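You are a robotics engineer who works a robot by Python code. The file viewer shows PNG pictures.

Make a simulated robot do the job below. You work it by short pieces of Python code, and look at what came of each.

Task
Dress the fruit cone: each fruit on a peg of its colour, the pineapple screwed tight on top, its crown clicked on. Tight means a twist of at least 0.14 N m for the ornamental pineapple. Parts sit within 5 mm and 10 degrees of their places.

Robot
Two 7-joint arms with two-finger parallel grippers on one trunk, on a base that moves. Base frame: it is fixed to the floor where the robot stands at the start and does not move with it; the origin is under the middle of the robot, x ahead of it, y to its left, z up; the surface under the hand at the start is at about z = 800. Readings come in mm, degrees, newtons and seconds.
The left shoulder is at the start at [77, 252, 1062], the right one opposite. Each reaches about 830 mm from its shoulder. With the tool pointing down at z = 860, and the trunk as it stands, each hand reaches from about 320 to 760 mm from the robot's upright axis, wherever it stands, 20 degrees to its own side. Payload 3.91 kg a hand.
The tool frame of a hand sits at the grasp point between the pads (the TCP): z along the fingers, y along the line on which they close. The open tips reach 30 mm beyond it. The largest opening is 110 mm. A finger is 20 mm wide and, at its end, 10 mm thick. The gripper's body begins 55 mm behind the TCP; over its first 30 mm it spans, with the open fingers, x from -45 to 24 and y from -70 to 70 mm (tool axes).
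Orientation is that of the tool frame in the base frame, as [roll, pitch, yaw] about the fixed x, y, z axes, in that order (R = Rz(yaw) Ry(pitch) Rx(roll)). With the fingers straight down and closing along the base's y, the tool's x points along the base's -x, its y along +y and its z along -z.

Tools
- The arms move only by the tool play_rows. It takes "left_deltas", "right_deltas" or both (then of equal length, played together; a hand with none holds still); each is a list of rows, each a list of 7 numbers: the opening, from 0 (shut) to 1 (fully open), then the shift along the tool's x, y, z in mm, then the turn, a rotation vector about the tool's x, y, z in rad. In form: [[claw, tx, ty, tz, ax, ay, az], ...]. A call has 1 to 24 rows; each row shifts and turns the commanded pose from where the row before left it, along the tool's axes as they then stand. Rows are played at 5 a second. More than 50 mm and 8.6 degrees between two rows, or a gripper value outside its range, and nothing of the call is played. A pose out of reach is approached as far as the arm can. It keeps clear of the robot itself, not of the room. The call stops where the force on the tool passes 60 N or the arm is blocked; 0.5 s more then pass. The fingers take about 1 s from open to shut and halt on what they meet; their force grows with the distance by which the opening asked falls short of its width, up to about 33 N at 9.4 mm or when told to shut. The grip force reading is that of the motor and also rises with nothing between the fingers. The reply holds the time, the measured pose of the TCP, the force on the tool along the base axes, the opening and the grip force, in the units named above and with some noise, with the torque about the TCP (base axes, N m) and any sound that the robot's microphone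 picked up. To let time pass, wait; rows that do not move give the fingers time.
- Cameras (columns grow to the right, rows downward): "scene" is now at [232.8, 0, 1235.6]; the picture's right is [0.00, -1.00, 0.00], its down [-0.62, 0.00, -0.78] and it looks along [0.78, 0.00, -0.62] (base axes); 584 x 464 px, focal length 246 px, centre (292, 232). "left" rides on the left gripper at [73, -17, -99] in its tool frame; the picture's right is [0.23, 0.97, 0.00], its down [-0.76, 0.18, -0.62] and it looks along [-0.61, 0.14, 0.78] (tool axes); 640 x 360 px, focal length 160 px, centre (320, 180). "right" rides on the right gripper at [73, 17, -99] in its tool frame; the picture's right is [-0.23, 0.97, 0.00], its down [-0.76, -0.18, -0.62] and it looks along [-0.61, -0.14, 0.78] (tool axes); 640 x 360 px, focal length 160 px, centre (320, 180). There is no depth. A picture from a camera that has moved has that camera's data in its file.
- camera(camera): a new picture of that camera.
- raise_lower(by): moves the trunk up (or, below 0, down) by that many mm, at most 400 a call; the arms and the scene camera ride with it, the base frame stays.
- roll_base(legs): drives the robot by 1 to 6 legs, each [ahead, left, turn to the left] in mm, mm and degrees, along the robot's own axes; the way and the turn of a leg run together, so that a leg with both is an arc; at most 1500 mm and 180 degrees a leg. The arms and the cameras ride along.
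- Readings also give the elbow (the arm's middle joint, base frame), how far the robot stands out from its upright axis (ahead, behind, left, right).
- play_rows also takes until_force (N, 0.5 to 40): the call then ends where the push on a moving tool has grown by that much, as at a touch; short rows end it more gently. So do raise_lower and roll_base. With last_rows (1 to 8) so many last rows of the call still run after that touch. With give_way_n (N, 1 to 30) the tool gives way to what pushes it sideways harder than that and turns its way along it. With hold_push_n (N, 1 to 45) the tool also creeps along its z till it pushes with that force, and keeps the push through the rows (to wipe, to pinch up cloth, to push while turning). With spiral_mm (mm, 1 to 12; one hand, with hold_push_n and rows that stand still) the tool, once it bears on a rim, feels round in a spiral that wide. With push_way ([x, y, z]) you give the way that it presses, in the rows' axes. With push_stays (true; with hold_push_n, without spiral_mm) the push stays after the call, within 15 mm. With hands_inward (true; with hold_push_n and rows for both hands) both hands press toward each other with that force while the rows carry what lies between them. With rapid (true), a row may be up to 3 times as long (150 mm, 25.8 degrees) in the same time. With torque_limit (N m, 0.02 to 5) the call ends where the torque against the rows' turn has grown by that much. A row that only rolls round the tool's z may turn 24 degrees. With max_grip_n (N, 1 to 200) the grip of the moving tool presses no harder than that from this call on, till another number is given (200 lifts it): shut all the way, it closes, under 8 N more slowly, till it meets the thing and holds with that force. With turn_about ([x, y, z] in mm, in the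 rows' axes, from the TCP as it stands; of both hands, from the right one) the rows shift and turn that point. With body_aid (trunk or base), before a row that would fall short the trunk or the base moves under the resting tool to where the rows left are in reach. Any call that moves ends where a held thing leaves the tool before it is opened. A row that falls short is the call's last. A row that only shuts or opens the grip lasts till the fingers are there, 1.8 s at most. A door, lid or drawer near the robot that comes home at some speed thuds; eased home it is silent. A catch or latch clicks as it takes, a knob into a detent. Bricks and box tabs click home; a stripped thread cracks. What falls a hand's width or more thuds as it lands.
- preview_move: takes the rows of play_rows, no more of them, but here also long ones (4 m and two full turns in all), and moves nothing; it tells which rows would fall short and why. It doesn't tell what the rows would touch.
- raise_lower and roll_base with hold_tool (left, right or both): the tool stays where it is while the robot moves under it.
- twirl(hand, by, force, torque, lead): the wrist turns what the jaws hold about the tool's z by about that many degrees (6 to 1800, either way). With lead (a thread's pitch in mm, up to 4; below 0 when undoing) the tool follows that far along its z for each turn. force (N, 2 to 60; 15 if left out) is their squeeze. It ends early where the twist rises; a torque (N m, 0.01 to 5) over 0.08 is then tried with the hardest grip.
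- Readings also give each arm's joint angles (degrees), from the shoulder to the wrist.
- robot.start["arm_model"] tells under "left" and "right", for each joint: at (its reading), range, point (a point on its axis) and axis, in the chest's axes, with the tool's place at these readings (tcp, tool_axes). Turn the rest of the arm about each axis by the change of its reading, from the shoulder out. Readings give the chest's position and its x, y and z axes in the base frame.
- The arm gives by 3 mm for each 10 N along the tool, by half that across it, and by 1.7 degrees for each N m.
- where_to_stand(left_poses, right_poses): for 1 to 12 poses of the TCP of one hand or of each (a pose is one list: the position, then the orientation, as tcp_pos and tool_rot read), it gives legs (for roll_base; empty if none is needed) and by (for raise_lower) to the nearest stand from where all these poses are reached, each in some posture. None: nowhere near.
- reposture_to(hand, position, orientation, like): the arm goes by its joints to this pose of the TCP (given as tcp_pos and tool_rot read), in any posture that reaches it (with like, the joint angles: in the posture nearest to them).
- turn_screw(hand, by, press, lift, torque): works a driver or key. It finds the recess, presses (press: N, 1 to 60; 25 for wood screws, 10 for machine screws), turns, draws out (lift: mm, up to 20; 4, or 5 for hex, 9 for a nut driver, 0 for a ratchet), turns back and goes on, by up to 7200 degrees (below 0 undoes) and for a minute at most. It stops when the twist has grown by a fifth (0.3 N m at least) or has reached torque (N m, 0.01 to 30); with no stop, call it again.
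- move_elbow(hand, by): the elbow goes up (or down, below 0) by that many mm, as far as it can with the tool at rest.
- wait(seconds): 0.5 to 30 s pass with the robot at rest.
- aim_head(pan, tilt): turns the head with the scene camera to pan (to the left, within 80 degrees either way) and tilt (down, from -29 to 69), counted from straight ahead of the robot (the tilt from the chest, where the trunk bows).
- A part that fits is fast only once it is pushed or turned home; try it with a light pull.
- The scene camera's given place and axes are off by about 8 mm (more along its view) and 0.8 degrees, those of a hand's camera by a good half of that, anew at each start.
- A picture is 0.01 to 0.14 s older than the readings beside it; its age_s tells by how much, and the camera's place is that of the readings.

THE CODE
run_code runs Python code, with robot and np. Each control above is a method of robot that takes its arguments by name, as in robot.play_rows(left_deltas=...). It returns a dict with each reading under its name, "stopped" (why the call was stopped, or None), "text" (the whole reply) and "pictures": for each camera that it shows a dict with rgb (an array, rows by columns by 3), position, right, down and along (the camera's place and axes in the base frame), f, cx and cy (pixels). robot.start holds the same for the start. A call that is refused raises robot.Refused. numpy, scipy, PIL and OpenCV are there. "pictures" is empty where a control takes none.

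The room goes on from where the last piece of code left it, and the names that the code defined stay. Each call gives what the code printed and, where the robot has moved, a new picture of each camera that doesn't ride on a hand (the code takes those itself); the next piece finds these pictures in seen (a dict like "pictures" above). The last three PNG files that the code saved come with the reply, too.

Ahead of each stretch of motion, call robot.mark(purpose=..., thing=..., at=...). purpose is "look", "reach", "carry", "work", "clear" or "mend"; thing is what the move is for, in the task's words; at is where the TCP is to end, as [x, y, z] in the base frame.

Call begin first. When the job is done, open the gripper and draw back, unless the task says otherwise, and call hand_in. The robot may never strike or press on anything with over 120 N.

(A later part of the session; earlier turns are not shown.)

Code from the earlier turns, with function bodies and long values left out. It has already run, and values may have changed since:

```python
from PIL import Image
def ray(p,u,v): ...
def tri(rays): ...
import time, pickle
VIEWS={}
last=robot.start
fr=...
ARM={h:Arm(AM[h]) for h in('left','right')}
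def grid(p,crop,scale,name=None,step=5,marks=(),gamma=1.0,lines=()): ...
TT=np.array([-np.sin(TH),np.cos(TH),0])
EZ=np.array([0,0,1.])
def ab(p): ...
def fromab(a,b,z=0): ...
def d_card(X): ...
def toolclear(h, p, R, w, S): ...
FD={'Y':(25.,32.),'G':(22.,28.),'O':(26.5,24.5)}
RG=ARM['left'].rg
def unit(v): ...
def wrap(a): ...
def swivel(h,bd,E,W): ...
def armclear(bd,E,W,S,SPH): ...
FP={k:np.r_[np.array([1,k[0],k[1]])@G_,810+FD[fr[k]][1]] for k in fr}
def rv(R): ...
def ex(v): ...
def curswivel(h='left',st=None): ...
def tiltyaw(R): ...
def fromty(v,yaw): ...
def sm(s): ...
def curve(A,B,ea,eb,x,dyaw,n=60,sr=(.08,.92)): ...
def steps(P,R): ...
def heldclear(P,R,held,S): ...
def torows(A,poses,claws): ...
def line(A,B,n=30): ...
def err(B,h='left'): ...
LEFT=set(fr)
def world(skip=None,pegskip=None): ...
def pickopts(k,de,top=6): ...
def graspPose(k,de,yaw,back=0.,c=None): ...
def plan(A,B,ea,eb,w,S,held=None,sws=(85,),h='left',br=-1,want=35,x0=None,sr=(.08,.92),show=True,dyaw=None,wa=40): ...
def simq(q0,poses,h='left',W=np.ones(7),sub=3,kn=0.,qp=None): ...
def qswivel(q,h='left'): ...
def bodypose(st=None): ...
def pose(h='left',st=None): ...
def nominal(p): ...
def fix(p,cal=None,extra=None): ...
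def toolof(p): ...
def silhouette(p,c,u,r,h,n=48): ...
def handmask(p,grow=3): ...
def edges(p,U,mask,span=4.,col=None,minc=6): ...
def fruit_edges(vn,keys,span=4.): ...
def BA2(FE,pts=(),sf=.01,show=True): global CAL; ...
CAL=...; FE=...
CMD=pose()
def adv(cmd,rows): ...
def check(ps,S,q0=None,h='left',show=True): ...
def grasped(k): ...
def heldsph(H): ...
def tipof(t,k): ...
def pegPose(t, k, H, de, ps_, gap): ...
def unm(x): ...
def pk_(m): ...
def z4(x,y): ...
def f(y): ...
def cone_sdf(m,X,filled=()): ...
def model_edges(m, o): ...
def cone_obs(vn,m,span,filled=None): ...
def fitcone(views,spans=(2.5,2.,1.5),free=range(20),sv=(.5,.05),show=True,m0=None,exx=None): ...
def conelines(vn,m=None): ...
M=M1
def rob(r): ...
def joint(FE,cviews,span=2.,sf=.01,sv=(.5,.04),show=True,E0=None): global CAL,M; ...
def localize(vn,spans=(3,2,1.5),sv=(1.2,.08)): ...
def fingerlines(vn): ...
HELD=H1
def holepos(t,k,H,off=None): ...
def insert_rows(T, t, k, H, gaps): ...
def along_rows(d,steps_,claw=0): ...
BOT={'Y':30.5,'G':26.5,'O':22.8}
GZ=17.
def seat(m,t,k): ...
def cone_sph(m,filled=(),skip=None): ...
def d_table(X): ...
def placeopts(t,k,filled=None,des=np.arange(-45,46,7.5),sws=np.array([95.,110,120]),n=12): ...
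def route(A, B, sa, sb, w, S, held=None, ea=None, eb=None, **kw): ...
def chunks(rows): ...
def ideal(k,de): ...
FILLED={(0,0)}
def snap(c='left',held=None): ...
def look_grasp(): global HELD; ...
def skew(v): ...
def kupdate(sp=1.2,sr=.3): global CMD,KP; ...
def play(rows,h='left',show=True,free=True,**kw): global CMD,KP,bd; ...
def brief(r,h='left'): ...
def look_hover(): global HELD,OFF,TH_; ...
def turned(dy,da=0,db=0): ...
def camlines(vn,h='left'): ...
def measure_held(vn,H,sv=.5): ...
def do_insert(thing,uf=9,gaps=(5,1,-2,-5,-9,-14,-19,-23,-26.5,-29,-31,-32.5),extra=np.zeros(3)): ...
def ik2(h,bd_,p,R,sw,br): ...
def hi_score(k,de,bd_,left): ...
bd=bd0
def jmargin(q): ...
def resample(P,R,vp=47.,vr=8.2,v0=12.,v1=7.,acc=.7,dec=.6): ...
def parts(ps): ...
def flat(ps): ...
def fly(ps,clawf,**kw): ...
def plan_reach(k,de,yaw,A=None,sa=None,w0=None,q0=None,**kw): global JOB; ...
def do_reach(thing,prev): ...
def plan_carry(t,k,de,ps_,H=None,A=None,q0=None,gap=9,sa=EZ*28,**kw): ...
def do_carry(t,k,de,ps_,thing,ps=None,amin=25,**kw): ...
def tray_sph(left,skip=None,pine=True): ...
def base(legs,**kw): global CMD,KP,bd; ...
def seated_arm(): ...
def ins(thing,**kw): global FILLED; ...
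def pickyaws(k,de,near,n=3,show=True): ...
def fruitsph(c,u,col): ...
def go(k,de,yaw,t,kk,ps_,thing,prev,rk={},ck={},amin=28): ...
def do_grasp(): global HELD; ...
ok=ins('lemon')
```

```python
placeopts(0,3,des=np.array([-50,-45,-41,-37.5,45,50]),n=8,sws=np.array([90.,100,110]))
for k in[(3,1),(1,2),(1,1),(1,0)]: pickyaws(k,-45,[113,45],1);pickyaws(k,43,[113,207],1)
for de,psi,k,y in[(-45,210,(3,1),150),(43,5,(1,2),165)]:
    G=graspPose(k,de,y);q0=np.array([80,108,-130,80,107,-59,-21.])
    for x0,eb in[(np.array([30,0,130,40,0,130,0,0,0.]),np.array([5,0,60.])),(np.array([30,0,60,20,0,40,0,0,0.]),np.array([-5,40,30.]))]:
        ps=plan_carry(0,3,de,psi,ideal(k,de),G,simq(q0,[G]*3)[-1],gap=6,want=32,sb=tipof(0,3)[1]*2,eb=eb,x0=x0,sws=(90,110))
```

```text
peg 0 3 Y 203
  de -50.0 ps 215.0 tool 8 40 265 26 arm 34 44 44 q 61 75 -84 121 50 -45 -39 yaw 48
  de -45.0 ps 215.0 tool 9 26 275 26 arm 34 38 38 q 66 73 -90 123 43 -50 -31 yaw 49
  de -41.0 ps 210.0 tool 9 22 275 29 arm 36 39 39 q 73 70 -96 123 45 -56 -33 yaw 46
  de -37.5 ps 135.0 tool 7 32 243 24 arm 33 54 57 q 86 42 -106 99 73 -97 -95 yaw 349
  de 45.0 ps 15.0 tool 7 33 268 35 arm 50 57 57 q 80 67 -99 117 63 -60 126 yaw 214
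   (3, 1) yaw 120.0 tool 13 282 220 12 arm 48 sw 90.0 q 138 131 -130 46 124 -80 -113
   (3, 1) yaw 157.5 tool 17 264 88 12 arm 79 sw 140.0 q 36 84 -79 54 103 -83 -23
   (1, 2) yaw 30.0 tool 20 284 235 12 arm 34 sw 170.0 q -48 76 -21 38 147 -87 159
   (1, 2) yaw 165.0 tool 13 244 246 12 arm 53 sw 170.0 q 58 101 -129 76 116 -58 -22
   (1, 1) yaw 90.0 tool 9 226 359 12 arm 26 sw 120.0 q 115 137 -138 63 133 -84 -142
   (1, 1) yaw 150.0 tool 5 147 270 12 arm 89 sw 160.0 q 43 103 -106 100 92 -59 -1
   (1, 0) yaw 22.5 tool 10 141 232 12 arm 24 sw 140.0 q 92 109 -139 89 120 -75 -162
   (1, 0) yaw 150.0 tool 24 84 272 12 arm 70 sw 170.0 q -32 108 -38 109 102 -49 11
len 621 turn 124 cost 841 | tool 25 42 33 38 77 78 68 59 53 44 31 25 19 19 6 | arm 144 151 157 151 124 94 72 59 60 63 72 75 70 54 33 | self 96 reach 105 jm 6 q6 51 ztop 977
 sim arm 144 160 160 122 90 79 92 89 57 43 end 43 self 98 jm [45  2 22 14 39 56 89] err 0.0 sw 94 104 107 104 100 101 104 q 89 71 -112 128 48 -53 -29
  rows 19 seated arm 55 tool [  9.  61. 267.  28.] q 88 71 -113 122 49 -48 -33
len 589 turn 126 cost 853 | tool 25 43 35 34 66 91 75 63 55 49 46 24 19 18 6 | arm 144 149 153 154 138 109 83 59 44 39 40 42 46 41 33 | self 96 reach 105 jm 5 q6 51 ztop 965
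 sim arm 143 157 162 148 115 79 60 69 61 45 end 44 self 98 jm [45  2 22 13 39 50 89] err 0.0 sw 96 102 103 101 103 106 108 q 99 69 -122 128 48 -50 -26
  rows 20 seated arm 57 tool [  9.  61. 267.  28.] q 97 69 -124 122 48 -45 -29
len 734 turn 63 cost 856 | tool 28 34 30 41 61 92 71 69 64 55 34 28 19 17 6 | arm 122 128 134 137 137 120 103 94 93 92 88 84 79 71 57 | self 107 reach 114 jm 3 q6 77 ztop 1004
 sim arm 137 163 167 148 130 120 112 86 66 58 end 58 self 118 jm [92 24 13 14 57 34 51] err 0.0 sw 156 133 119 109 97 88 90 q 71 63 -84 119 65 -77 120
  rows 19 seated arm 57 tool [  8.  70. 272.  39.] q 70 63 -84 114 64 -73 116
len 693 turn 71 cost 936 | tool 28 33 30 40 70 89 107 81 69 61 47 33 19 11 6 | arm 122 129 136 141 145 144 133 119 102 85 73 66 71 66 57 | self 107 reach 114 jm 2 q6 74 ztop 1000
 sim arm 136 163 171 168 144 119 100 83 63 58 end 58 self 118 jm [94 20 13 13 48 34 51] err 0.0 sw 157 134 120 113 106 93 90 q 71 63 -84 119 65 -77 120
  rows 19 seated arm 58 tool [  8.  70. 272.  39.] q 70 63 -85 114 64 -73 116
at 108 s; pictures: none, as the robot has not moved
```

```python
def resample(P,R,vp=47.,vr=8.2,v0=12.,v1=7.,acc=.7,dec=.6,cl=None):
    dp,dr=steps(P,R);m=np.maximum(dp/vp,dr/vr)*vp+1e-9;L=np.r_[0,np.cumsum(m)];mid=(L[1:]+L[:-1])/2
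    v=np.minimum(vp,np.minimum(v0+acc*mid,v1+dec*(L[-1]-mid)))
    if cl is not None:
        vc=np.clip(1.25*cl[1:],20,vp);v=np.minimum(v,np.min(vc[None]+.35*np.abs(mid[:,None]-mid[None]),1))
    T=np.r_[0,np.cumsum(m/v)];N=int(np.ceil(T[-1]))
    if N>24:
        j=int(np.searchsorted(T,T[-1]/2));c=(lambda s:None if cl is None else cl[s])
        return resample(P[:j+1],R[:j+1],vp,vr,v0,25,acc,dec,c(slice(0,j+1)))+[None]+resample(P[j:],R[j:],vp,vr,25,v1,acc,dec,c(slice(j,None)))
    u=np.interp(np.arange(1,N+1)*T[-1]/N,T,np.arange(len(P)));i=np.minimum(u.astype(int),len(P)-2);f=u-i
    return [(P[a]+(P[a+1]-P[a])*b,R[a]@ex(rv(R[a].T@R[a+1])*b)) for a,b in zip(i,f)]
def room(P,R,w,S,held=None):
    c=toolclear('left',P,R,w,S)[:,:3].min(1)
    return c if held is None else np.minimum(c,heldclear(P,R,held,S))
def split(ps,w,S,held=None,sl=slice(None)):
    P=np.array([p for p,_ in flat(ps)])[sl];R=np.array([r for _,r in flat(ps)])[sl];c=toolclear('left',P,R,w,S)
    print('  things',*c[:,0].astype(int),'| card',*np.minimum(c[:,1],99).astype(int),'| wall',int(c[:,2].min()),*(['| held',*heldclear(P,R,held,S).astype(int)] if held is not None else []))
def plan_reach(k,de,yaw,A=None,sa=None,w0=None,q0=None,**kw):
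    global JOB
    A=A or CMD;G=graspPose(k,de,yaw);w1=2*FD[fr[k]][0]+17;w0=w0 or 2*FD[HELD['col']][0]+6.5
    if sa is None: sa=unit(tipof(*JOB['peg'])[1]-A[1][:,2])*38
    P,R=route(A,G,sa,-G[1][:,2]*40,w1,world(),sws=kw.pop('sws',(curswivel(),115)),eb=unit(-G[1][:,2]+EZ*.3)*50,want=kw.pop('want',36),**kw);ps=resample(P,R,cl=room(P,R,w1,world()))
    clawf=lambda p:(w0+(w1-w0)*np.clip((np.linalg.norm(p-A[0])-90)/100,0,1))/110
    split(ps,w0,world(k),None,slice(0,10));Q,_=check(flat(ps),world(),q0);JOB=dict(k=k,de=de,yaw=yaw,G=G,Q=Q,ps=ps,clawf=clawf,w0=w0,peg=JOB.get('peg'))
    f_=flat(ps);f_=f_[1::2]+f_[-1:] if len(f_)>24 else f_;print('  rows',len(ps),robot.preview_move(left_deltas=torows(CMD,f_,.6))['text'])
def plan_carry(t,k,de,ps_,H=None,A=None,q0=None,gap=8,sa=EZ*28,**kw):
    A=A or CMD;H=H or HELD;B=pegPose(t,k,H,de,ps_,gap);tip,d=tipof(t,k);S=np.r_[tray_sph(LEFT,H['k']),cone_sph(M,FILLED)];w=2*FD[H['col']][0]
    P,R=route(A,B,sa,kw.pop('sb',d*6),w,S,heldsph(H),sws=kw.pop('sws',(95,112)),want=kw.pop('want',36),**kw);ps=resample(P,R,cl=room(P,R,w,S,heldsph(H)));split(ps,w,S,heldsph(H),slice(-10,None))
    Q,da=check(flat(ps),S,q0);E=pegPose(t,k,H,de,ps_,-27);Q2=simq(Q[-1],resample(*line(B,E)));c,C=bd;_,_,Pj,_=ARM['left'].fk(Q2[-1]);Pj=Pj@C.T+c
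    sa_=armclear(bd,Pj[3],Pj[5],Pj[1],S[S[:,2]>940])[0];JOB['amin']=min(da.min(),sa_)
    print('  rows',len(ps),'seated arm',int(sa_),'tool',toolclear('left',E[0][None],E[1][None],w+6.5,cone_sph(M,FILLED,(t,k))).round()[0],'q',*Q2[-1].round().astype(int));return ps
plan_reach((1,2),43,165)
CK=dict(gap=6,want=32,sb=tipof(0,3)[1]*2,eb=np.array([5,0,60.]),x0=np.array([30,0,130,40,0,130,0,0,0.]),sws=(90,110))
ps=plan_carry(0,3,43,5,ideal((1,2),43),JOB['G'],JOB['Q'][-1],**CK)
```

```text
len 517 turn 70 cost 596 | tool 13 25 43 73 89 85 58 37 50 46 35 45 33 22 16 | arm 102 108 110 106 99 95 98 105 114 125 137 136 132 128 122 | self 118 reach 106 jm 13 q6 58 ztop 934
  things 2 8 20 37 70 113 95 61 40 56 | card 99 99 99 99 99 99 99 99 99 99 | wall 190
 sim arm 94 103 108 105 120 145 153 137 129 end 126 self 128 jm [ 90  31  11  27  53  37 151] err 0.0 sw 104 111 121 134 153 164 q 70 103 -136 76 111 -62 -21
  rows 18 every row is in reach
len 734 turn 63 cost 856 | tool 28 34 30 41 61 92 71 69 64 55 34 28 19 17 6 | arm 122 128 134 137 137 120 103 94 93 92 88 84 79 71 57 | self 107 reach 114 jm 3 q6 77 ztop 1004
  things 119 86 56 49 46 36 32 30 30 29 | card 66 62 56 47 34 21 17 25 33 38 | wall 252 | held 109 94 59 36 31 20 17 20 11 4
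 sim arm 136 160 168 158 138 126 121 94 73 60 55 end 55 self 118 jm [97 24 15 14 56 33 52] err 0.0 sw 147 130 117 106 92 86 87 q 67 63 -79 119 64 -79 119
  rows 21 seated arm 53 tool [  8.  70. 272.  39.] q 66 63 -79 114 63 -75 115
at 108 s; pictures: scene
```

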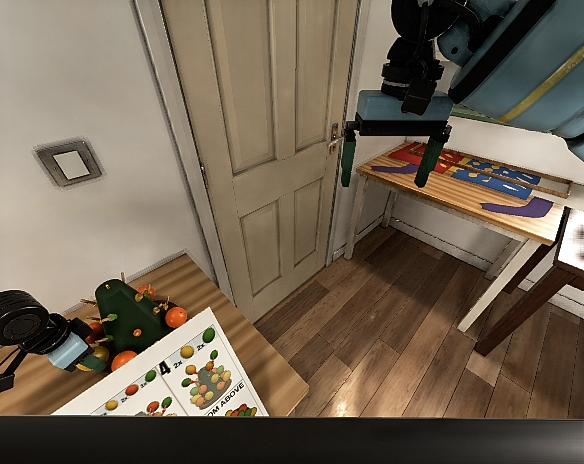

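```python
if do_reach('lemon','lemon') and do_grasp(): do_carry(0,3,43,5,'lemon',**CK)
```

```text
t 112.4 p [523.7 268.6 850. ] e -0.1 1.7 1.5 | 0.09 0.03 -0.19 F [-0.8, 0.0, -0.7] open 66.7 sw 167 q 63 102 -131 76 113 -60 -22 |  
 foreseen [-1.39 -1.51 17.48]
 held 72 med 0.1 c [-2.62 -1.4  16.75] moved [-1.23  0.11 -0.73] 
t 113.9 p [524.6 266.6 847.2] e -0.5 0.5 -0.5 | -0.01 0.12 -0.25 F [-0.2, -0.6, -0.5] open 46.7 sw 167 q 63 102 -131 76 113 -60 -22 |  
 foreseen [ 0.29  0.43 15.92]
 held 47 med 0.07 c [ 0.48  0.29 16.1 ] moved [ 0.19 -0.06  0.18] 
len 728 turn 63 cost 847 | tool 28 33 30 41 52 85 69 63 57 48 38 26 19 18 6 | arm 119 125 130 132 133 120 99 86 84 86 82 80 75 68 57 | self 107 reach 114 jm 3 q6 77 ztop 992
  things 114 86 57 49 43 38 32 29 30 28 | card 60 55 50 43 33 22 18 26 34 39 | wall 252 | held 112 94 67 43 31 22 18 21 11 4
 sim arm 132 156 165 159 137 124 117 91 65 52 46 end 46 self 118 jm [101  25  19  14  53  31  53] err 0.0 sw 152 134 122 110 93 84 85 q 64 62 -73 120 63 -81 118
  rows 21 seated arm 44 tool [  7.  71. 271.  38.] q 62 63 -74 115 63 -77 114
t 118.7 p [ 709.9 -330.6  901.5] e 1.9 1.4 -0.5 | -0.22 0.0 0.02 F [-0.2, 0.1, -0.2] open 46.7 sw 84 q 61 62 -70 120 63 -82 117 |  
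 held 45 med 0.05 c [ 0.44  0.34 16.07] moved [-0.05  0.06 -0.03] 
 localize L44 3 med 0.12 shift [ 0.13  0.19  0.09  0.   -0.    0.  ]
 gap 4.3 side [0.5 1.  0.8] angle 0.2
at 119 s; pictures: scene, l.png, r.png
```

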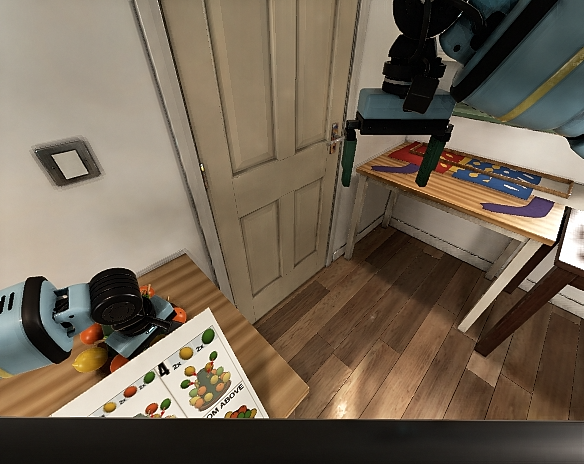

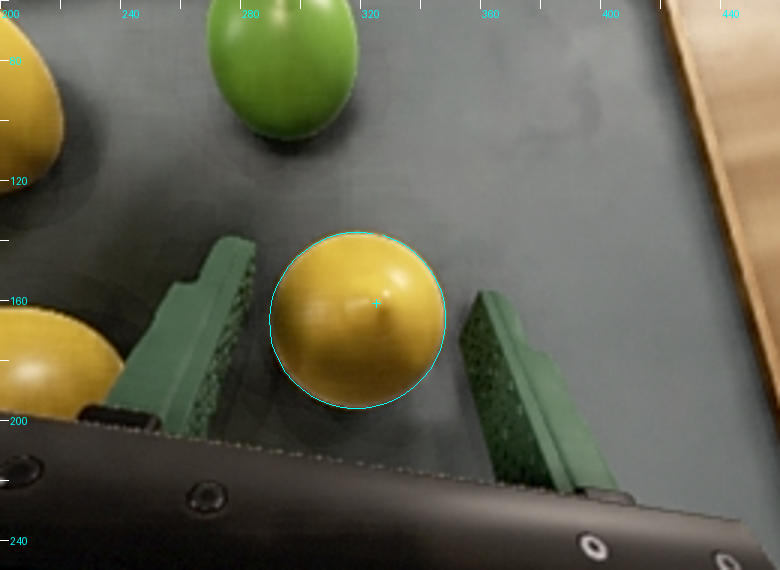

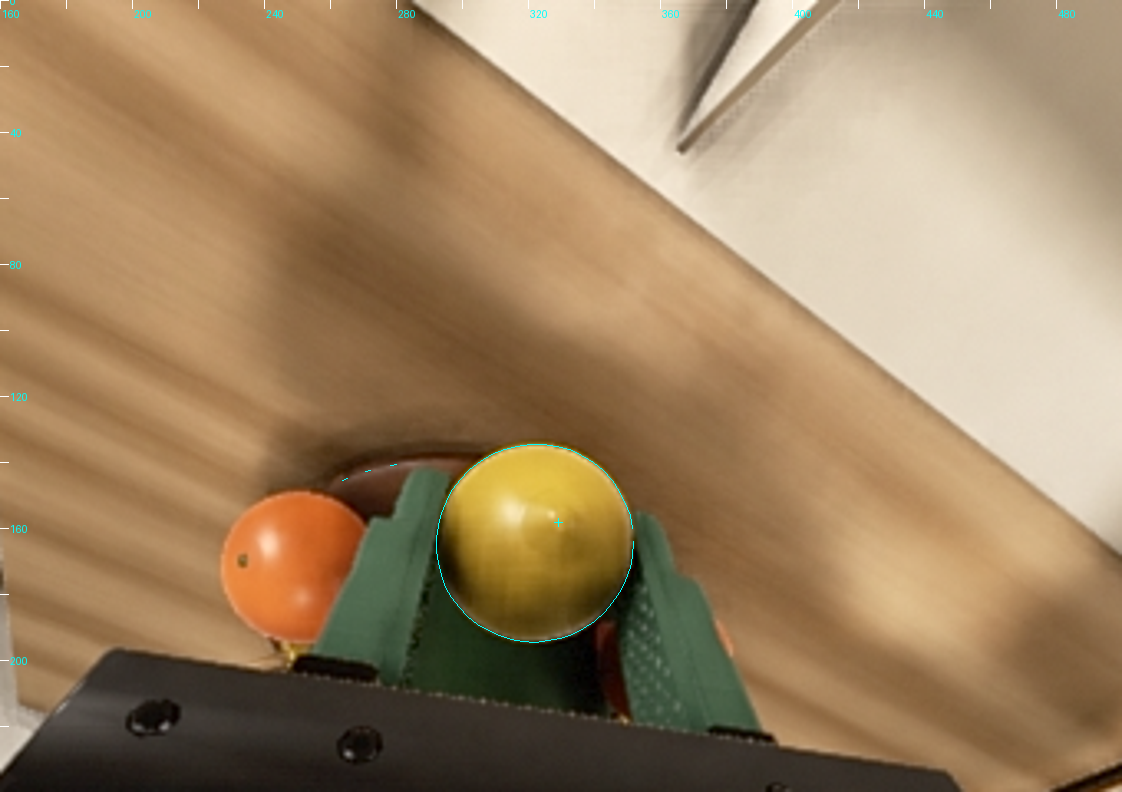

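```python
ok=ins('lemon',gaps=(3,1,-2,-5,-9,-14,-19,-23,-26.5,-29,-31,-32.5))
X,e=tri([ray(fix(VIEWS['L44']),160+681/3.3,150/3.3),ray(fix(VIEWS['L24']),160+113/3.3,107/3.3)]);print('strut foot',ab(X),e)
im=Image.new('RGB',(1280,1080))
for i,v in enumerate(['L44','L24','L6']): im.paste(Image.fromarray(VIEWS[v]['rgb']).crop((0,0,640,180)).resize((1280,360),Image.BICUBIC),(0,360*i))
im.save('l.png')
```

```text
t 121.7 p [ 729.5 -322.6  879.2] e 0.0 0.0 0.0 | -0.32 0.0 -0.15 F [-1.1, -1.8, -0.3] open 46.6 sw 85 q 59 62 -71 114 62 -78 113 | stopped in row 12 (left hand): the force on the tool changed by as much as  
 hole at -26.5 [0.2 0.2 0.3] push 1.0
strut foot [ 552.15 -461.15  803.62] [np.float64(0.13339013726294466), np.float64(0.13339013726297913)]
at 122 s; pictures: scene, l.png
```

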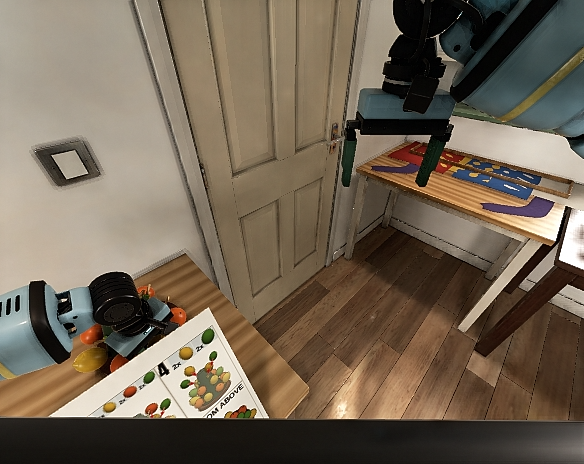

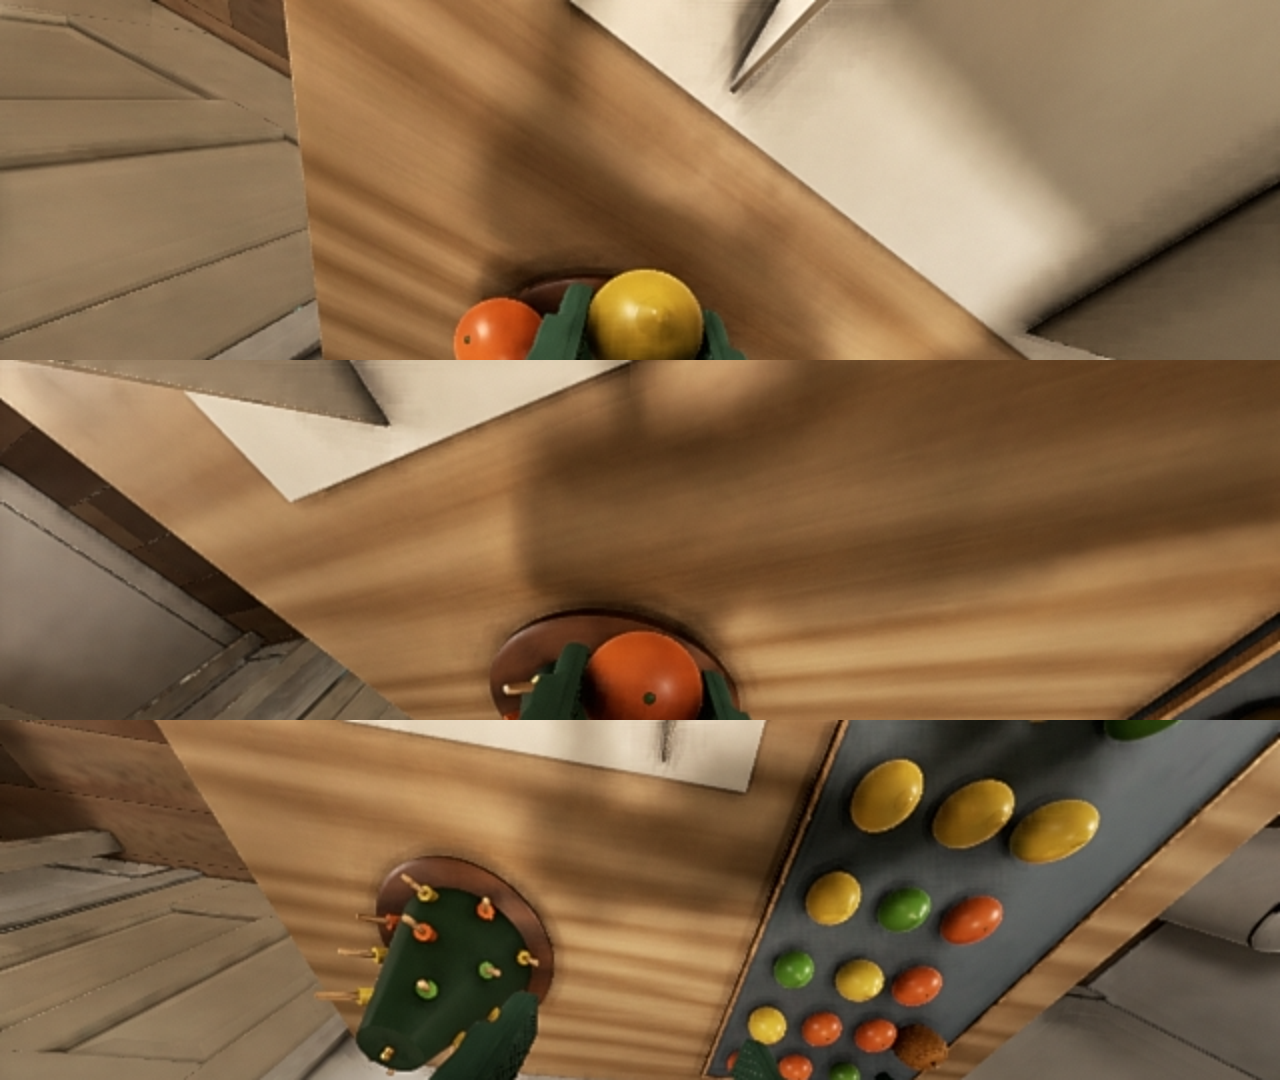

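```python
for v,uv in[('L24',(15,1)),('L24',(100,17)),('L44',(412,1))]:
    o,dd=ray(fix(VIEWS[v]),*uv);print(ab(o+dd*(-461.15-o@TT)/(dd@TT)))
o,dd=ray(fix(VIEWS['L44']),515,165);print(ab(o+dd*(803.6-o[2])/dd[2]))
def d_seg(X,a,b):
    v=b-a;t=np.clip((X-a)@v/(v@v),0,1);return np.linalg.norm(X-a-t[...,None]*v,axis=-1)
_dc=d_card if '_dc' not in globals() else _dc
STRUT=[(fromab(553,b,804),fromab(492,b,1015)) for b in(-461,-209)]
def d_card(X):
    d=_dc(X)
    for a,b in STRUT: d=np.minimum(d,d_seg(X,a,b)-2)
    return d
print(toolclear('left',CMD[0][None],CMD[1][None],56,cone_sph(M,FILLED)))
placeopts(0,5,des=np.array([-37.5,-30,-22.5,-15]),n=4,sws=np.array([90.,100,110]))
y=pickyaws((3,1),-26,[207,130])
dd=tipof(0,3)[1]
plan_reach((3,1),-26,y,sa=unit(dd*.45-CMD[1][:,2])*45,ea=np.array([3,5,50.]),want=30,x0=np.array([10,0,60,0,0,40,0,0,0.]))
```

```text
[ 526.95 -461.15  892.88]
[ 534.98 -461.15  866.46]
[ 532.92 -461.15  873.95]
[ 549.97 -210.8   803.6 ]
[[  3.03  58.3  271.08  38.58]]
peg 0 5 Y 293
  de -37.5 ps 225.0 tool 7 139 162 24 arm 29 38 48 q 87 35 -103 77 61 -89 52 yaw 148
  de -30.0 ps 205.0 tool 8 168 140 29 arm 28 37 47 q 88 35 -101 68 75 -87 26 yaw 134
  de -22.5 ps 210.0 tool 9 170 136 27 arm 34 42 50 q 87 29 -101 58 77 -93 26 yaw 139
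  de -15.0 ps 225.0 tool 9 173 136 22 arm 33 44 50 q 85 21 -101 43 76 -100 34 yaw 154
   (3, 1) yaw 135.0 tool 20 251 215 12 arm 49 sw 110.0 q 115 131 -130 74 120 -51 -81
   (3, 1) yaw 127.5 tool 17 256 212 12 arm 48 sw 110.0 q 116 129 -131 70 121 -56 -90
   (3, 1) yaw 105.0 tool 18 275 209 12 arm 54 sw 90.0 q 134 129 -127 60 104 -78 -108
len 621 turn 81 cost 713 | tool 17 25 31 31 29 53 60 64 72 84 61 50 29 28 15 | arm 54 62 67 71 75 77 76 80 89 106 131 147 146 141 133 | self 104 reach 103 jm 7 q6 68 ztop 990
  things 3 8 19 25 26 29 36 68 94 111 | card 58 45 33 28 35 43 50 56 61 65 | wall 234
 sim arm 45 53 75 108 124 131 152 170 160 147 137 end 137 self 113 jm [58 14 15 15 38 30 56] err 0.0 sw 83 92 111 123 121 114 114 q 111 129 -131 74 125 -49 -83
  rows 21 every row is in reach
at 122 s; pictures: scene
```

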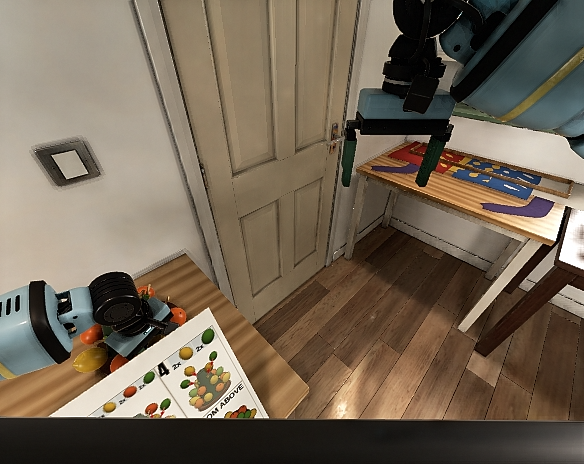

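```python
if do_reach('lemon','lemon') and do_grasp():
    ps=plan_carry(0,5,-26,207,sb=tipof(0,5)[1]*4,eb=np.array([5,-10,55.]),x0=np.array([0,0,170,0,-20,260,0,0,0.]),sws=(90,105))
    print(np.array([p for p,_ in flat(ps)])[::2].round())
```

```text
t 127.0 p [689.1 212.7 851.9] e -0.5 -1.1 0.6 | -0.14 0.31 0.03 F [-1.0, -0.2, 1.1] open 66.6 sw 115 q 111 129 -131 74 125 -49 -83 |  
 foreseen [ 0.67  1.43 17.35]
 held 68 med 0.17 c [-0.06  0.9  17.2 ] moved [-0.72 -0.53 -0.15] 
t 128.0 p [689.  212.9 851.8] e -0.4 -0.5 0.2 | -0.07 0.29 -0.07 F [0.0, 0.3, -0.3] open 45.6 sw 115 q 111 129 -131 74 125 -49 -83 |  {'left_mean force': [-0.26, -0.02, -0.08]}
 foreseen [-0.34  0.88 17.2 ]
 held 44 med 0.12 c [-0.69  0.24 17.06] moved [-0.35 -0.11 -0.14] 
len 821 turn 45 cost 893 | tool 28 42 34 54 113 145 108 66 43 36 35 35 37 24 10 | arm 132 139 144 135 120 122 112 111 114 114 108 97 84 70 57 | self 72 reach 51 jm 12 q6 64 ztop 1088
  things 47 36 42 49 40 47 31 26 29 28 | card 99 99 99 99 99 99 99 99 99 99 | wall 123 | held 53 41 36 36 36 35 24 26 14 6
 sim arm 144 160 162 153 155 117 84 74 66 51 37 end 34 self 72 jm [61 16 19 26 39  0 90] err 0.0 sw 114 119 117 101 77 71 73 74 q 77 27 -72 58 56 -104 18
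  rows 22 seated arm 20 tool [  9. 172. 144.  28.] q 73 31 -72 63 55 -102 20
[[ 689.  213.  868.]
 [ 701.  185.  916.]
 [ 730.  112.  958.]
 [ 761.   33.  996.]
 [ 791.  -48. 1030.]
 [ 820. -131. 1062.]
 [ 847. -217. 1085.]
 [ 869. -304. 1081.]
 [ 877. -373. 1029.]
 [ 875. -405.  956.]
 [ 871. -408.  911.]]
at 128 s; pictures: scene, l.png
```

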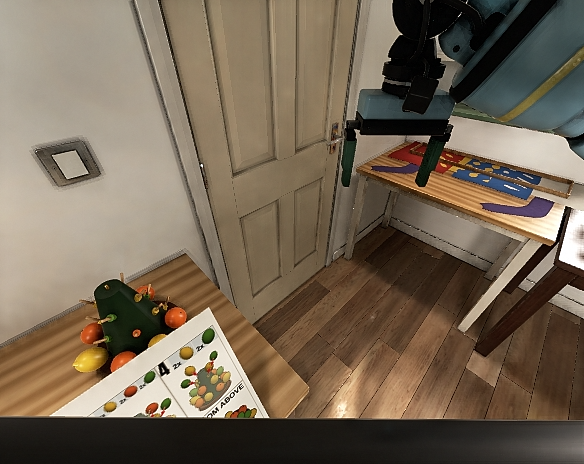

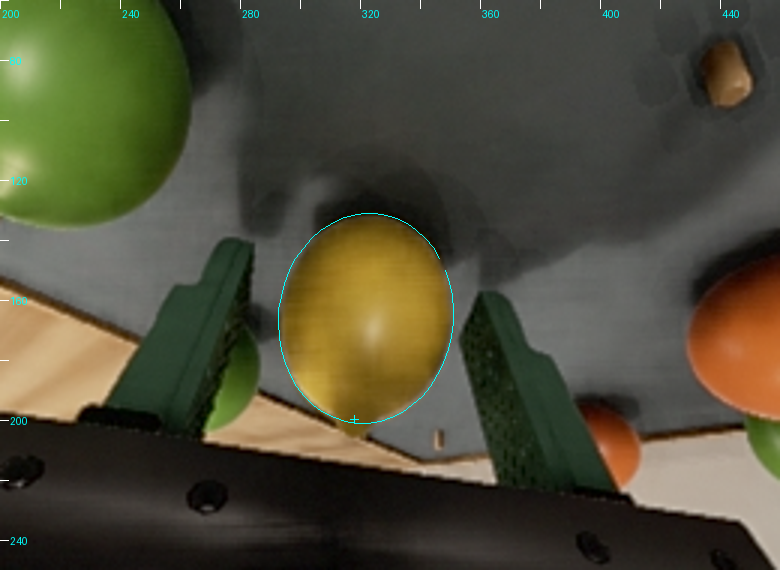

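```python
def fastsim(q0,P,R,h='left'):
    c,C=bd;arm=ARM[h];q=np.array(q0,float);Q=[];Es=[];Ws=[]
    for pw,Rw in zip(P,R):
        pt=C.T@(pw-c);Rt=C.T@Rw
        for it in range(2):
            p,Rr,Pj,Aj=arm.fk(q);D=Rt@Rr.T;e=np.empty(6);e[:3]=(pt-p)/1000;e[3:]=np.array([D[2,1]-D[1,2],D[0,2]-D[2,0],D[1,0]-D[0,1]])*.15
            J=np.vstack([np.cross(Aj,p-Pj).T/1000,Aj.T*.3]);q=q+np.degrees(J.T@np.linalg.solve(J@J.T+1e-6*np.eye(6),e))
        Q.append(q);Es.append(Pj[3]);Ws.append(Pj[5])
    return np.array(Q),np.array(Es)@C.T+c,np.array(Ws)@C.T+c,C@Pj[1]+c
_plan=plan if '_plan' not in globals() else _plan
def plan(A,B,ea,eb,w,S,held=None,sws=(85,),want=35,x0=None,sr=(.08,.92),show=True,dyaw=None,wa=40,sim=None,swend=None,iters=450):
    if sim is None: return _plan(A,B,ea,eb,w,S,held,sws,'left',-1,want,x0,sr,show,dyaw,wa)
    va,ya=tiltyaw(A[1]);vb,yb=tiltyaw(B[1]);Sb=S[S[:,2]+S[:,3]>950];q0=simq(sim,[A,A])[-1]
    if dyaw is None:
        dyaw=wrap(yb-ya);P,R=curve(A,B,ea,eb,np.zeros(9),dyaw,40,sr)
        if np.abs(fastsim(q0,P,R)[0][:,6]).max()>172: dyaw-=360*np.sign(dyaw)
    def tcl(P,R):
        c=toolclear('left',P,R,w,S).min(1);return c if held is None else np.minimum(c,heldclear(P,R,held,S))
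    e0=tcl(np.array([A[0],B[0]]),np.array([A[1],B[1]]));j0=min(np.minimum(q0-RG[:,0],RG[:,1]-q0).min(),9)
    def cost(x,out=False):
        P,R=curve(A,B,ea,eb,x,dyaw,34,sr);dp,dr=steps(P,R);tc=tcl(P,R);Q,E,W,Sh=fastsim(q0,P,R);da,ds=armclear(bd,E,W,Sh,Sb);L=np.r_[0,np.cumsum(dp)]
        lim=np.minimum(want,np.minimum(e0[0]+.25*L,e0[1]+.25*(L[-1]-L)));jm=np.minimum(Q-RG[:,0],RG[:,1]-Q).min(1);re=642.8-np.linalg.norm(W-Sh,axis=1);sw=swivel('left',bd,E[-1],W[-1])
        if out: return tc,da,ds,Q,re,sw
        pen=np.maximum(lim-tc,0)**2+.5*np.maximum(np.minimum(wa,da[0]+.2*L)-da,0)**2+.3*np.maximum(20-ds,0)**2+np.maximum(np.minimum(25,min(re[0],re[-1]))-re,0)**2+3*np.maximum(j0-jm,0)**2+np.maximum(25-np.abs(Q[:,5]),0)**2
        return np.sqrt(dp**2+(dr*4)**2).sum()+pen.sum()*.5+.002*(x**2).sum()/3+(0 if swend is None else .5*max(swend-sw,0)**2)
    starts=[np.array([0,0,z,0,0,z,0,0,0.]) for z in(20,100,200)]+([x0] if x0 is not None else []);x=min(starts,key=cost);c=cost(x);rng=np.random.default_rng(0);sg=25.
    for it in range(iters):
        y=x+rng.normal(size=9)*sg*(rng.random(9)<.5);cy=cost(y)
        if cy<c: x,c=y,cy;sg=min(sg*1.3,50)
        else: sg=max(sg*.96,4)
    P,R=curve(A,B,ea,eb,x,dyaw,200,sr);tc,da,ds,Q,re,sw=cost(x,True);dp,dr=steps(P,R)
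    print('len',int(dp.sum()),'turn',int(dr.sum()),'cost',int(c),'| tool',*tc[::2].astype(int),'| reach',int(re.min()),'q6',int(np.abs(Q[:,5]).min()),'ztop',int(P[:,2].max()),'sw',int(sw),'x',*x.astype(int))
    return P,R
t0=time.time()
ps=plan_carry(0,5,-26,207,sb=tipof(0,5)[1]*4,eb=np.array([5,-10,55.]),x0=np.array([0,0,170,0,-20,260,0,0,0.]),sim=last['left_joint angles'],swend=92);print(time.time()-t0)
print(np.array([p for p,_ in flat(ps)])[::2].round())
```

```text
len 892 turn 65 cost 1758 | tool 28 45 46 69 121 133 161 162 142 123 100 77 57 37 33 21 24 | reach 52 q6 34 ztop 1158 sw 123 x 0 -48 186 71 -70 271 93 0 -48
  things 82 62 47 49 35 44 27 24 29 28 | card 99 99 99 99 99 99 99 99 99 99 | wall 127 | held 92 66 45 32 33 25 19 24 14 6
 sim arm 144 164 160 160 171 116 115 104 99 130 109 93 end 86 self 68 jm [39 16 15 16 39  1 90] err 378.3 sw 119 127 113 86 82 121 121 122 q 100 24 -125 58 98 -81 24
  rows 24 seated arm 61 tool [  9. 172. 144.  28.] q 99 27 -127 63 96 -78 26
23.55247974395752
[[ 689.  213.  868.]
 [ 695.  189.  920.]
 [ 713.  122.  980.]
 [ 735.   50. 1035.]
 [ 760.  -24. 1086.]
 [ 791. -100. 1130.]
 [ 826. -181. 1157.]
 [ 858. -265. 1142.]
 [ 872. -333. 1081.]
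 [ 875. -379. 1011.]
 [ 874. -402.  953.]
 [ 871. -408.  911.]]
at 128 s; pictures: none, as the robot has not moved
```

```python
for x0,eb in[(np.array([110,-40,20,120,-60,90,0,0,0.]),np.array([20,0,60.])),(np.array([60,-60,0,60,-20,230,0,0,0.]),np.array([10,-10,60.]))]:
    ps=plan_carry(0,5,-26,207,sb=tipof(0,5)[1]*4,eb=eb,x0=x0,sws=(90,105),want=33)
    print(np.array([p for p,_ in flat(ps)])[1::3].round().tolist())
```

```text
len 780 turn 45 cost 847 | tool 28 41 32 51 109 120 78 44 40 31 46 40 27 21 10 | arm 132 138 140 132 116 101 88 85 85 84 82 79 74 68 57 | self 72 reach 49 jm 16 q6 63 ztop 990
  things 38 36 32 41 40 39 36 29 29 28 | card 99 99 99 99 99 99 99 99 99 99 | wall 40 | held 57 46 38 45 46 28 21 24 14 6
 sim arm 144 159 160 147 134 101 80 73 69 59 49 end 46 self 73 jm [61 17 18 35 39 13 90] err 0.0 sw 114 119 117 102 87 81 81 81 q 80 28 -81 58 62 -100 20
  rows 22 seated arm 25 tool [  9. 172. 144.  28.] q 77 32 -81 63 62 -99 22
[[691.0, 210.0, 891.0], [740.0, 120.0, 945.0], [806.0, 5.0, 976.0], [876.0, -112.0, 989.0], [937.0, -234.0, 988.0], [937.0, -355.0, 973.0], [880.0, -405.0, 925.0]]
len 814 turn 45 cost 881 | tool 28 41 32 56 120 136 94 55 39 33 35 33 37 24 10 | arm 132 139 143 131 117 117 109 109 112 112 107 97 84 71 57 | self 72 reach 51 jm 12 q6 64 ztop 1081
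  things 41 31 37 48 39 47 32 27 29 28 | card 99 99 99 99 99 99 99 99 99 99 | wall 118 | held 48 37 34 33 34 36 24 26 15 6
 sim arm 144 160 160 150 151 114 85 77 67 52 38 end 35 self 72 jm [61 16 19 27 39  1 90] err 0.0 sw 114 119 117 100 78 72 74 75 q 77 28 -73 58 56 -103 18
  rows 22 seated arm 20 tool [  9. 172. 144.  28.] q 74 31 -73 63 56 -102 20
[[691.0, 209.0, 892.0], [733.0, 112.0, 954.0], [782.0, -10.0, 1006.0], [827.0, -134.0, 1055.0], [865.0, -263.0, 1082.0], [881.0, -370.0, 1029.0], [874.0, -409.0, 929.0]]
at 128 s; pictures: none, as the robot has not moved
```

```python
do_carry(0,5,-26,207,'lemon',sb=tipof(0,5)[1]*4,eb=np.array([20,0,60.]),x0=np.array([110,-40,20,120,-60,90,0,0,0.]),sws=(90,105),want=33,amin=22)
print('arm room when seated',seated_arm())
sn=snap('scene');grid(VIEWS[sn],(0,200,260,420),4,'s.png',10,gamma=.75);
```

```text
len 780 turn 45 cost 847 | tool 28 41 32 51 109 120 78 44 40 31 46 40 27 21 10 | arm 132 138 140 132 116 101 88 85 85 84 82 79 74 68 57 | self 72 reach 49 jm 16 q6 63 ztop 990
  things 38 36 32 41 40 39 36 29 29 28 | card 99 99 99 99 99 99 99 99 99 99 | wall 40 | held 57 46 38 45 46 28 21 24 14 6
 sim arm 144 159 160 147 134 101 80 73 69 59 49 end 46 self 73 jm [61 17 18 35 39 13 90] err 0.0 sw 114 119 117 102 87 81 81 81 q 80 28 -81 58 62 -100 20
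  rows 22 seated arm 25 tool [  9. 172. 144.  28.] q 77 32 -81 63 62 -99 22
t 132.9 p [ 869.6 -404.3  904. ] e -0.1 0.2 0.9 | -0.37 0.17 -0.04 F [0.2, 0.0, -0.5] open 45.6 sw 81 q 80 29 -80 58 62 -101 20 |  
 held 33 med 0.1 c [-0.74  0.54 16.98] moved [-0.05  0.3  -0.08] 
 localize L47 118 med 0.28 shift [-0.63  1.55 -0.03 -0.02 -0.07  0.03]
 gap 7.6 side [-0.4  1.3  1.3] angle 0.3
arm room when seated 23.77896663025132
at 133 s; pictures: scene, r.png, s.png
```

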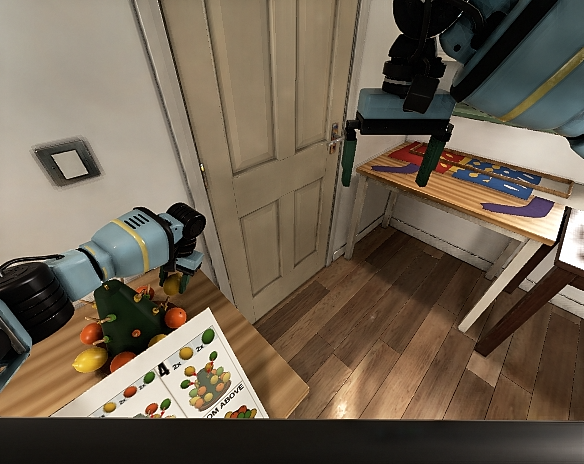

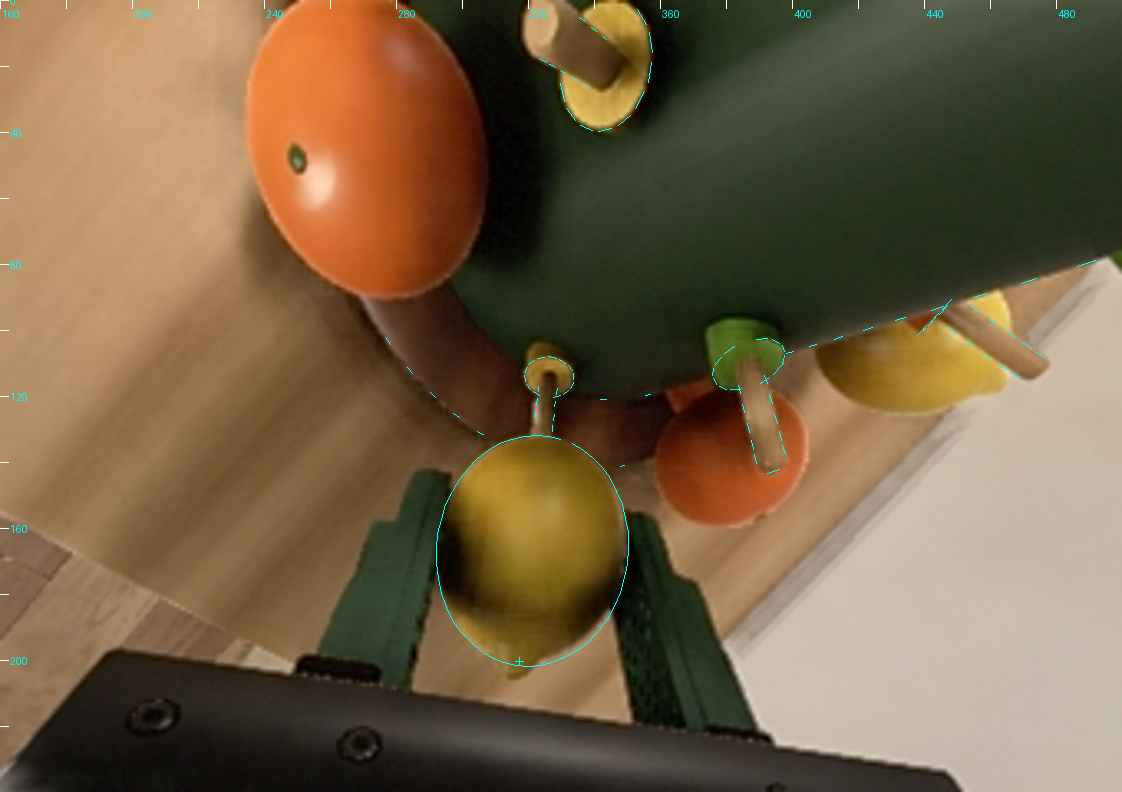

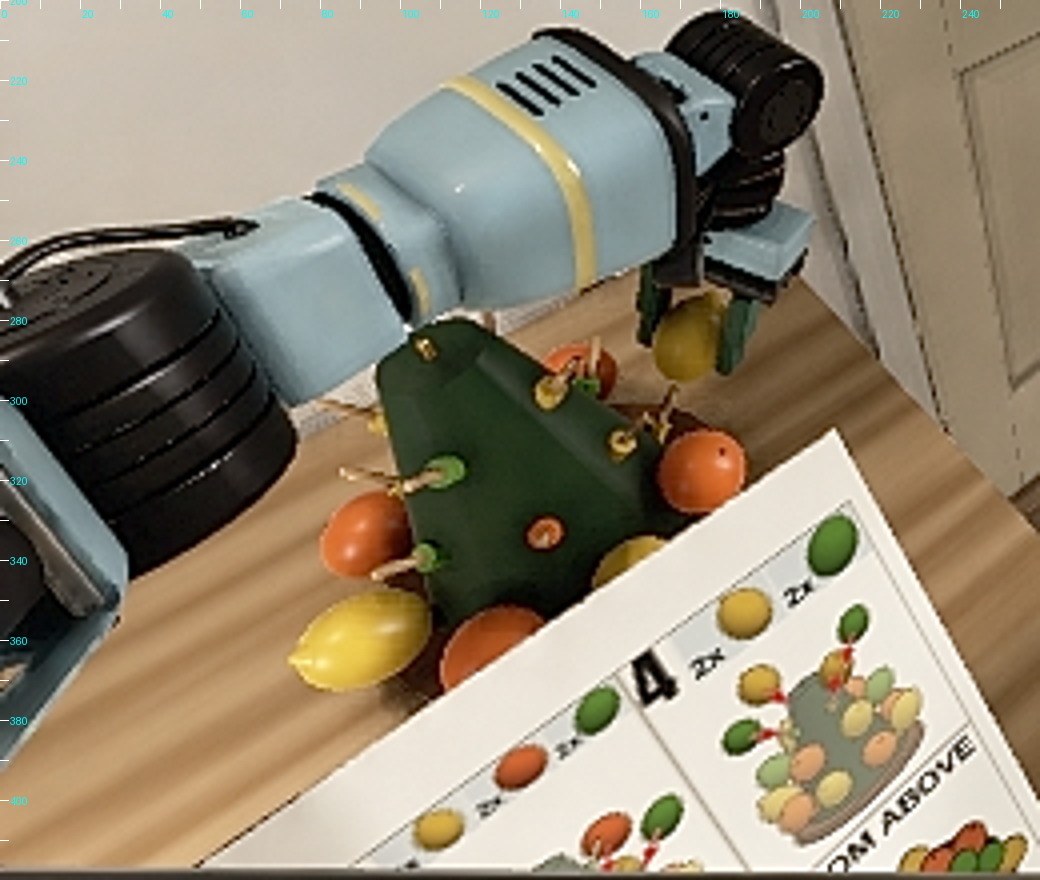

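```python
ok=ins('lemon')
CVL=[v for v in VIEWS if VIEWS[v].get('held') and 'nom0' in VIEWS[v]];print(CVL)
for v in('L10','L11','L12','L13'): VIEWS[v]['filled']=set()
use=[v for v in CVL if v in('L9','L11','L24','L28','L29','L34','L38','L47')]+['L32']
for v in use: print(v,len(cone_obs(v,M,2.5)[0]),end='; ')
```

```text
t 135.9 p [ 860.1 -384.   879.1] e 0.0 0.0 0.0 | -0.12 -0.47 -0.15 F [-0.2, -1.5, 0.2] open 45.6 sw 83 q 78 32 -82 63 62 -98 23 | stopped in row 12 (left hand): the force on the tool changed by as much as  
 hole at -25.8 [-0.1  0.1  0.1] push 1.1
['L9', 'L11', 'L12', 'L13', 'L24', 'L28', 'L29', 'L34', 'L38', 'L41', 'L44', 'L47']
L9 213; L11 161; L24 47; L28 178; L29 172; L34 177; L38 103; L47 120; L32 215;
at 136 s; pictures: scene
```

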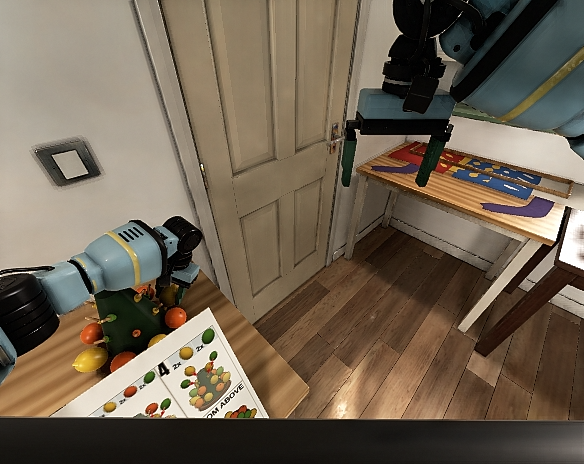

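```python
order=[(4,1),(2,2),(5,0),(3,2),(4,0),(2,0),(1,2),(3,1)];FE2={v:FE[v] for v in('L1','L2','L3','L6','L7','R1','S0','S1')}
done=set()
for v,p in VIEWS.items():
    if p['cam']=='left' and not p.get('held') and p['state']['left_tcp_pos'][2]<870 and p['state']['left_opening']>60:
        t,R=toolof(p);k=min(order,key=lambda k:np.linalg.norm(FP[k]-t));ks=[x for x in fr if x not in order[:order.index(k)]]
        FE2[v]={kk:E for kk,E in fruit_edges(v,ks,2.5).items() if np.linalg.norm(FP[kk]-fix(p)['position'])<330 and (FP[kk]-fix(p)['position'])@fix(p)['along']>70};print(v,k,list(FE2[v]))
cviews=use+['L6','L3','R3','S3'];CO2={v:cone_obs(v,M,2.) for v in cviews}
for v,p in VIEWS.items():
    p.pop('nom0',None);p.pop('nom',None)
_co=cone_obs;cone_obs=lambda v,m,span:CO2[v];Mold=M;CALold=CAL
t0=time.time();E_=joint(FE2,cviews,2.);cone_obs=_co;print(time.time()-t0)
```

```text
L21 (2, 2) [(1, 1), (1, 2), (2, 0), (2, 1), (2, 2), (3, 0)]
L26 (5, 0) [(4, 0), (5, 0), (5, 1)]
L30 (3, 2) [(2, 0), (2, 1), (3, 0), (3, 1), (3, 2)]
L36 (4, 0) [(3, 1), (4, 0), (4, 2)]
L39 (2, 0) [(0, 0), (1, 0), (1, 1), (2, 0), (2, 1), (3, 1), (4, 2), (5, 1)]
L42 (1, 2) [(0, 0), (0, 1), (0, 2), (1, 0), (1, 1), (1, 2)]
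L45 (3, 1) [(1, 0), (2, 1), (3, 1), (4, 2), (5, 2)]
L1 699 0 0.13 - [ 0.23  0.15 -0.13  0.   -0.01  0.01]
L11 0 161 - 0.17 [-0.13  0.09  0.09 -0.    0.01 -0.01]
L2 710 0 0.12 - [-0.19 -0.17 -0.36 -0.03  0.03  0.  ]
L21 235 0 0.13 - [ 0.26 -0.03  0.12  0.    0.    0.01]
L24 0 47 - 0.15 [ 0.05 -0.02 -0.24  0.    0.   -0.  ]
L26 122 0 0.27 - [ 0.01  0.5   0.53  0.01 -0.01 -0.  ]
L28 0 178 - 0.19 [ 0.31 -0.49  0.07 -0.01 -0.01  0.01]
L29 0 168 - 0.16 [-0.32  0.02 -0.08  0.    0.01 -0.  ]
L3 576 303 0.13 0.24 [ 0.22 -0.23  0.3  -0.02 -0.02  0.  ]
L30 149 0 0.29 - [ 0.09  0.15  0.05  0.01  0.   -0.  ]
L32 0 215 - 0.2 [ 0.28 -0.04 -0.03  0.    0.    0.02]
L34 0 171 - 0.22 [-0.07  0.32 -0.29  0.    0.01  0.01]
L36 93 0 0.2 - [-0.16 -0.24 -0.13 -0.    0.   -0.  ]
L38 0 103 - 0.2 [-0.5  -0.18 -0.28  0.   -0.01 -0.02]
L39 335 0 0.1 - [-0.07 -0.36 -0.01 -0.01 -0.01 -0.  ]
L42 227 0 0.13 - [-0.48  0.05  0.14 -0.    0.01  0.01]
L45 166 0 0.24 - [-0.2   0.31 -0.01  0.01 -0.01  0.01]
L47 0 120 - 0.18 [-0.12  0.35  0.03  0.   -0.01  0.01]
L6 628 226 0.15 0.2 [ 0.31 -0.2  -0.01 -0.   -0.   -0.02]
L7 389 0 0.14 - [ 0.48 -0.04  0.17  0.   -0.   -0.  ]
L9 0 213 - 0.19 [ 0.05 -0.03  0.23  0.    0.   -0.01]
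R1 603 0 0.12 - [-0.02  0.08 -0.39 -0.01  0.02 -0.  ]
R3 0 274 - 0.32 [ 0.06 -0.06  0.27  0.   -0.02 -0.  ]
S0 776 0 0.11 - [-0.08  0.03  0.02  0.   -0.01  0.01]
S1 834 0 0.12 - [ 0.06  0.06  0.06  0.    0.   -0.  ]
S3 0 239 - 0.18 [-0.07 -0.04 -0.11 -0.    0.01 -0.  ]
{'scene': array([ -4.32,   8.83, -18.29,  -0.82,  -0.09,  -0.3 ,  -0.  ,  -0.  ]), 'left': array([-1.11, -1.4 , -0.81,  0.05, -0.02,  0.16,  0.  , -0.  ]), 'right': array([ 2.35, -1.43, 11.99, -0.2 , -0.41,  0.21,  0.  , -0.  ])} {'Y': array([24.67, 31.33]), 'G': array([22.32, 26.97]), 'O': array([26.21, 23.8 ])} {'cx': 821.3, 'cy': -284.41, 'phi0': 68.39, 'phi1': 68.39, 'phi2': 68.39, 'r0': 79.07, 'r1': 62.23, 'r2': 45.36, 'z0': 841.31, 'z1': 902.23, 'z2': 963.18, 'e': 45.0, 'L': 27.3, 'top': 1004.65, 'rt': 25.96, 'rbot': 78.53, 'zb': 811.87, 'rb': 104.85, 'rc': 7.59, 'rp': 2.95} cost 615.2617191480965
99.5037055015564
at 136 s; pictures: none, as the robot has not moved
```

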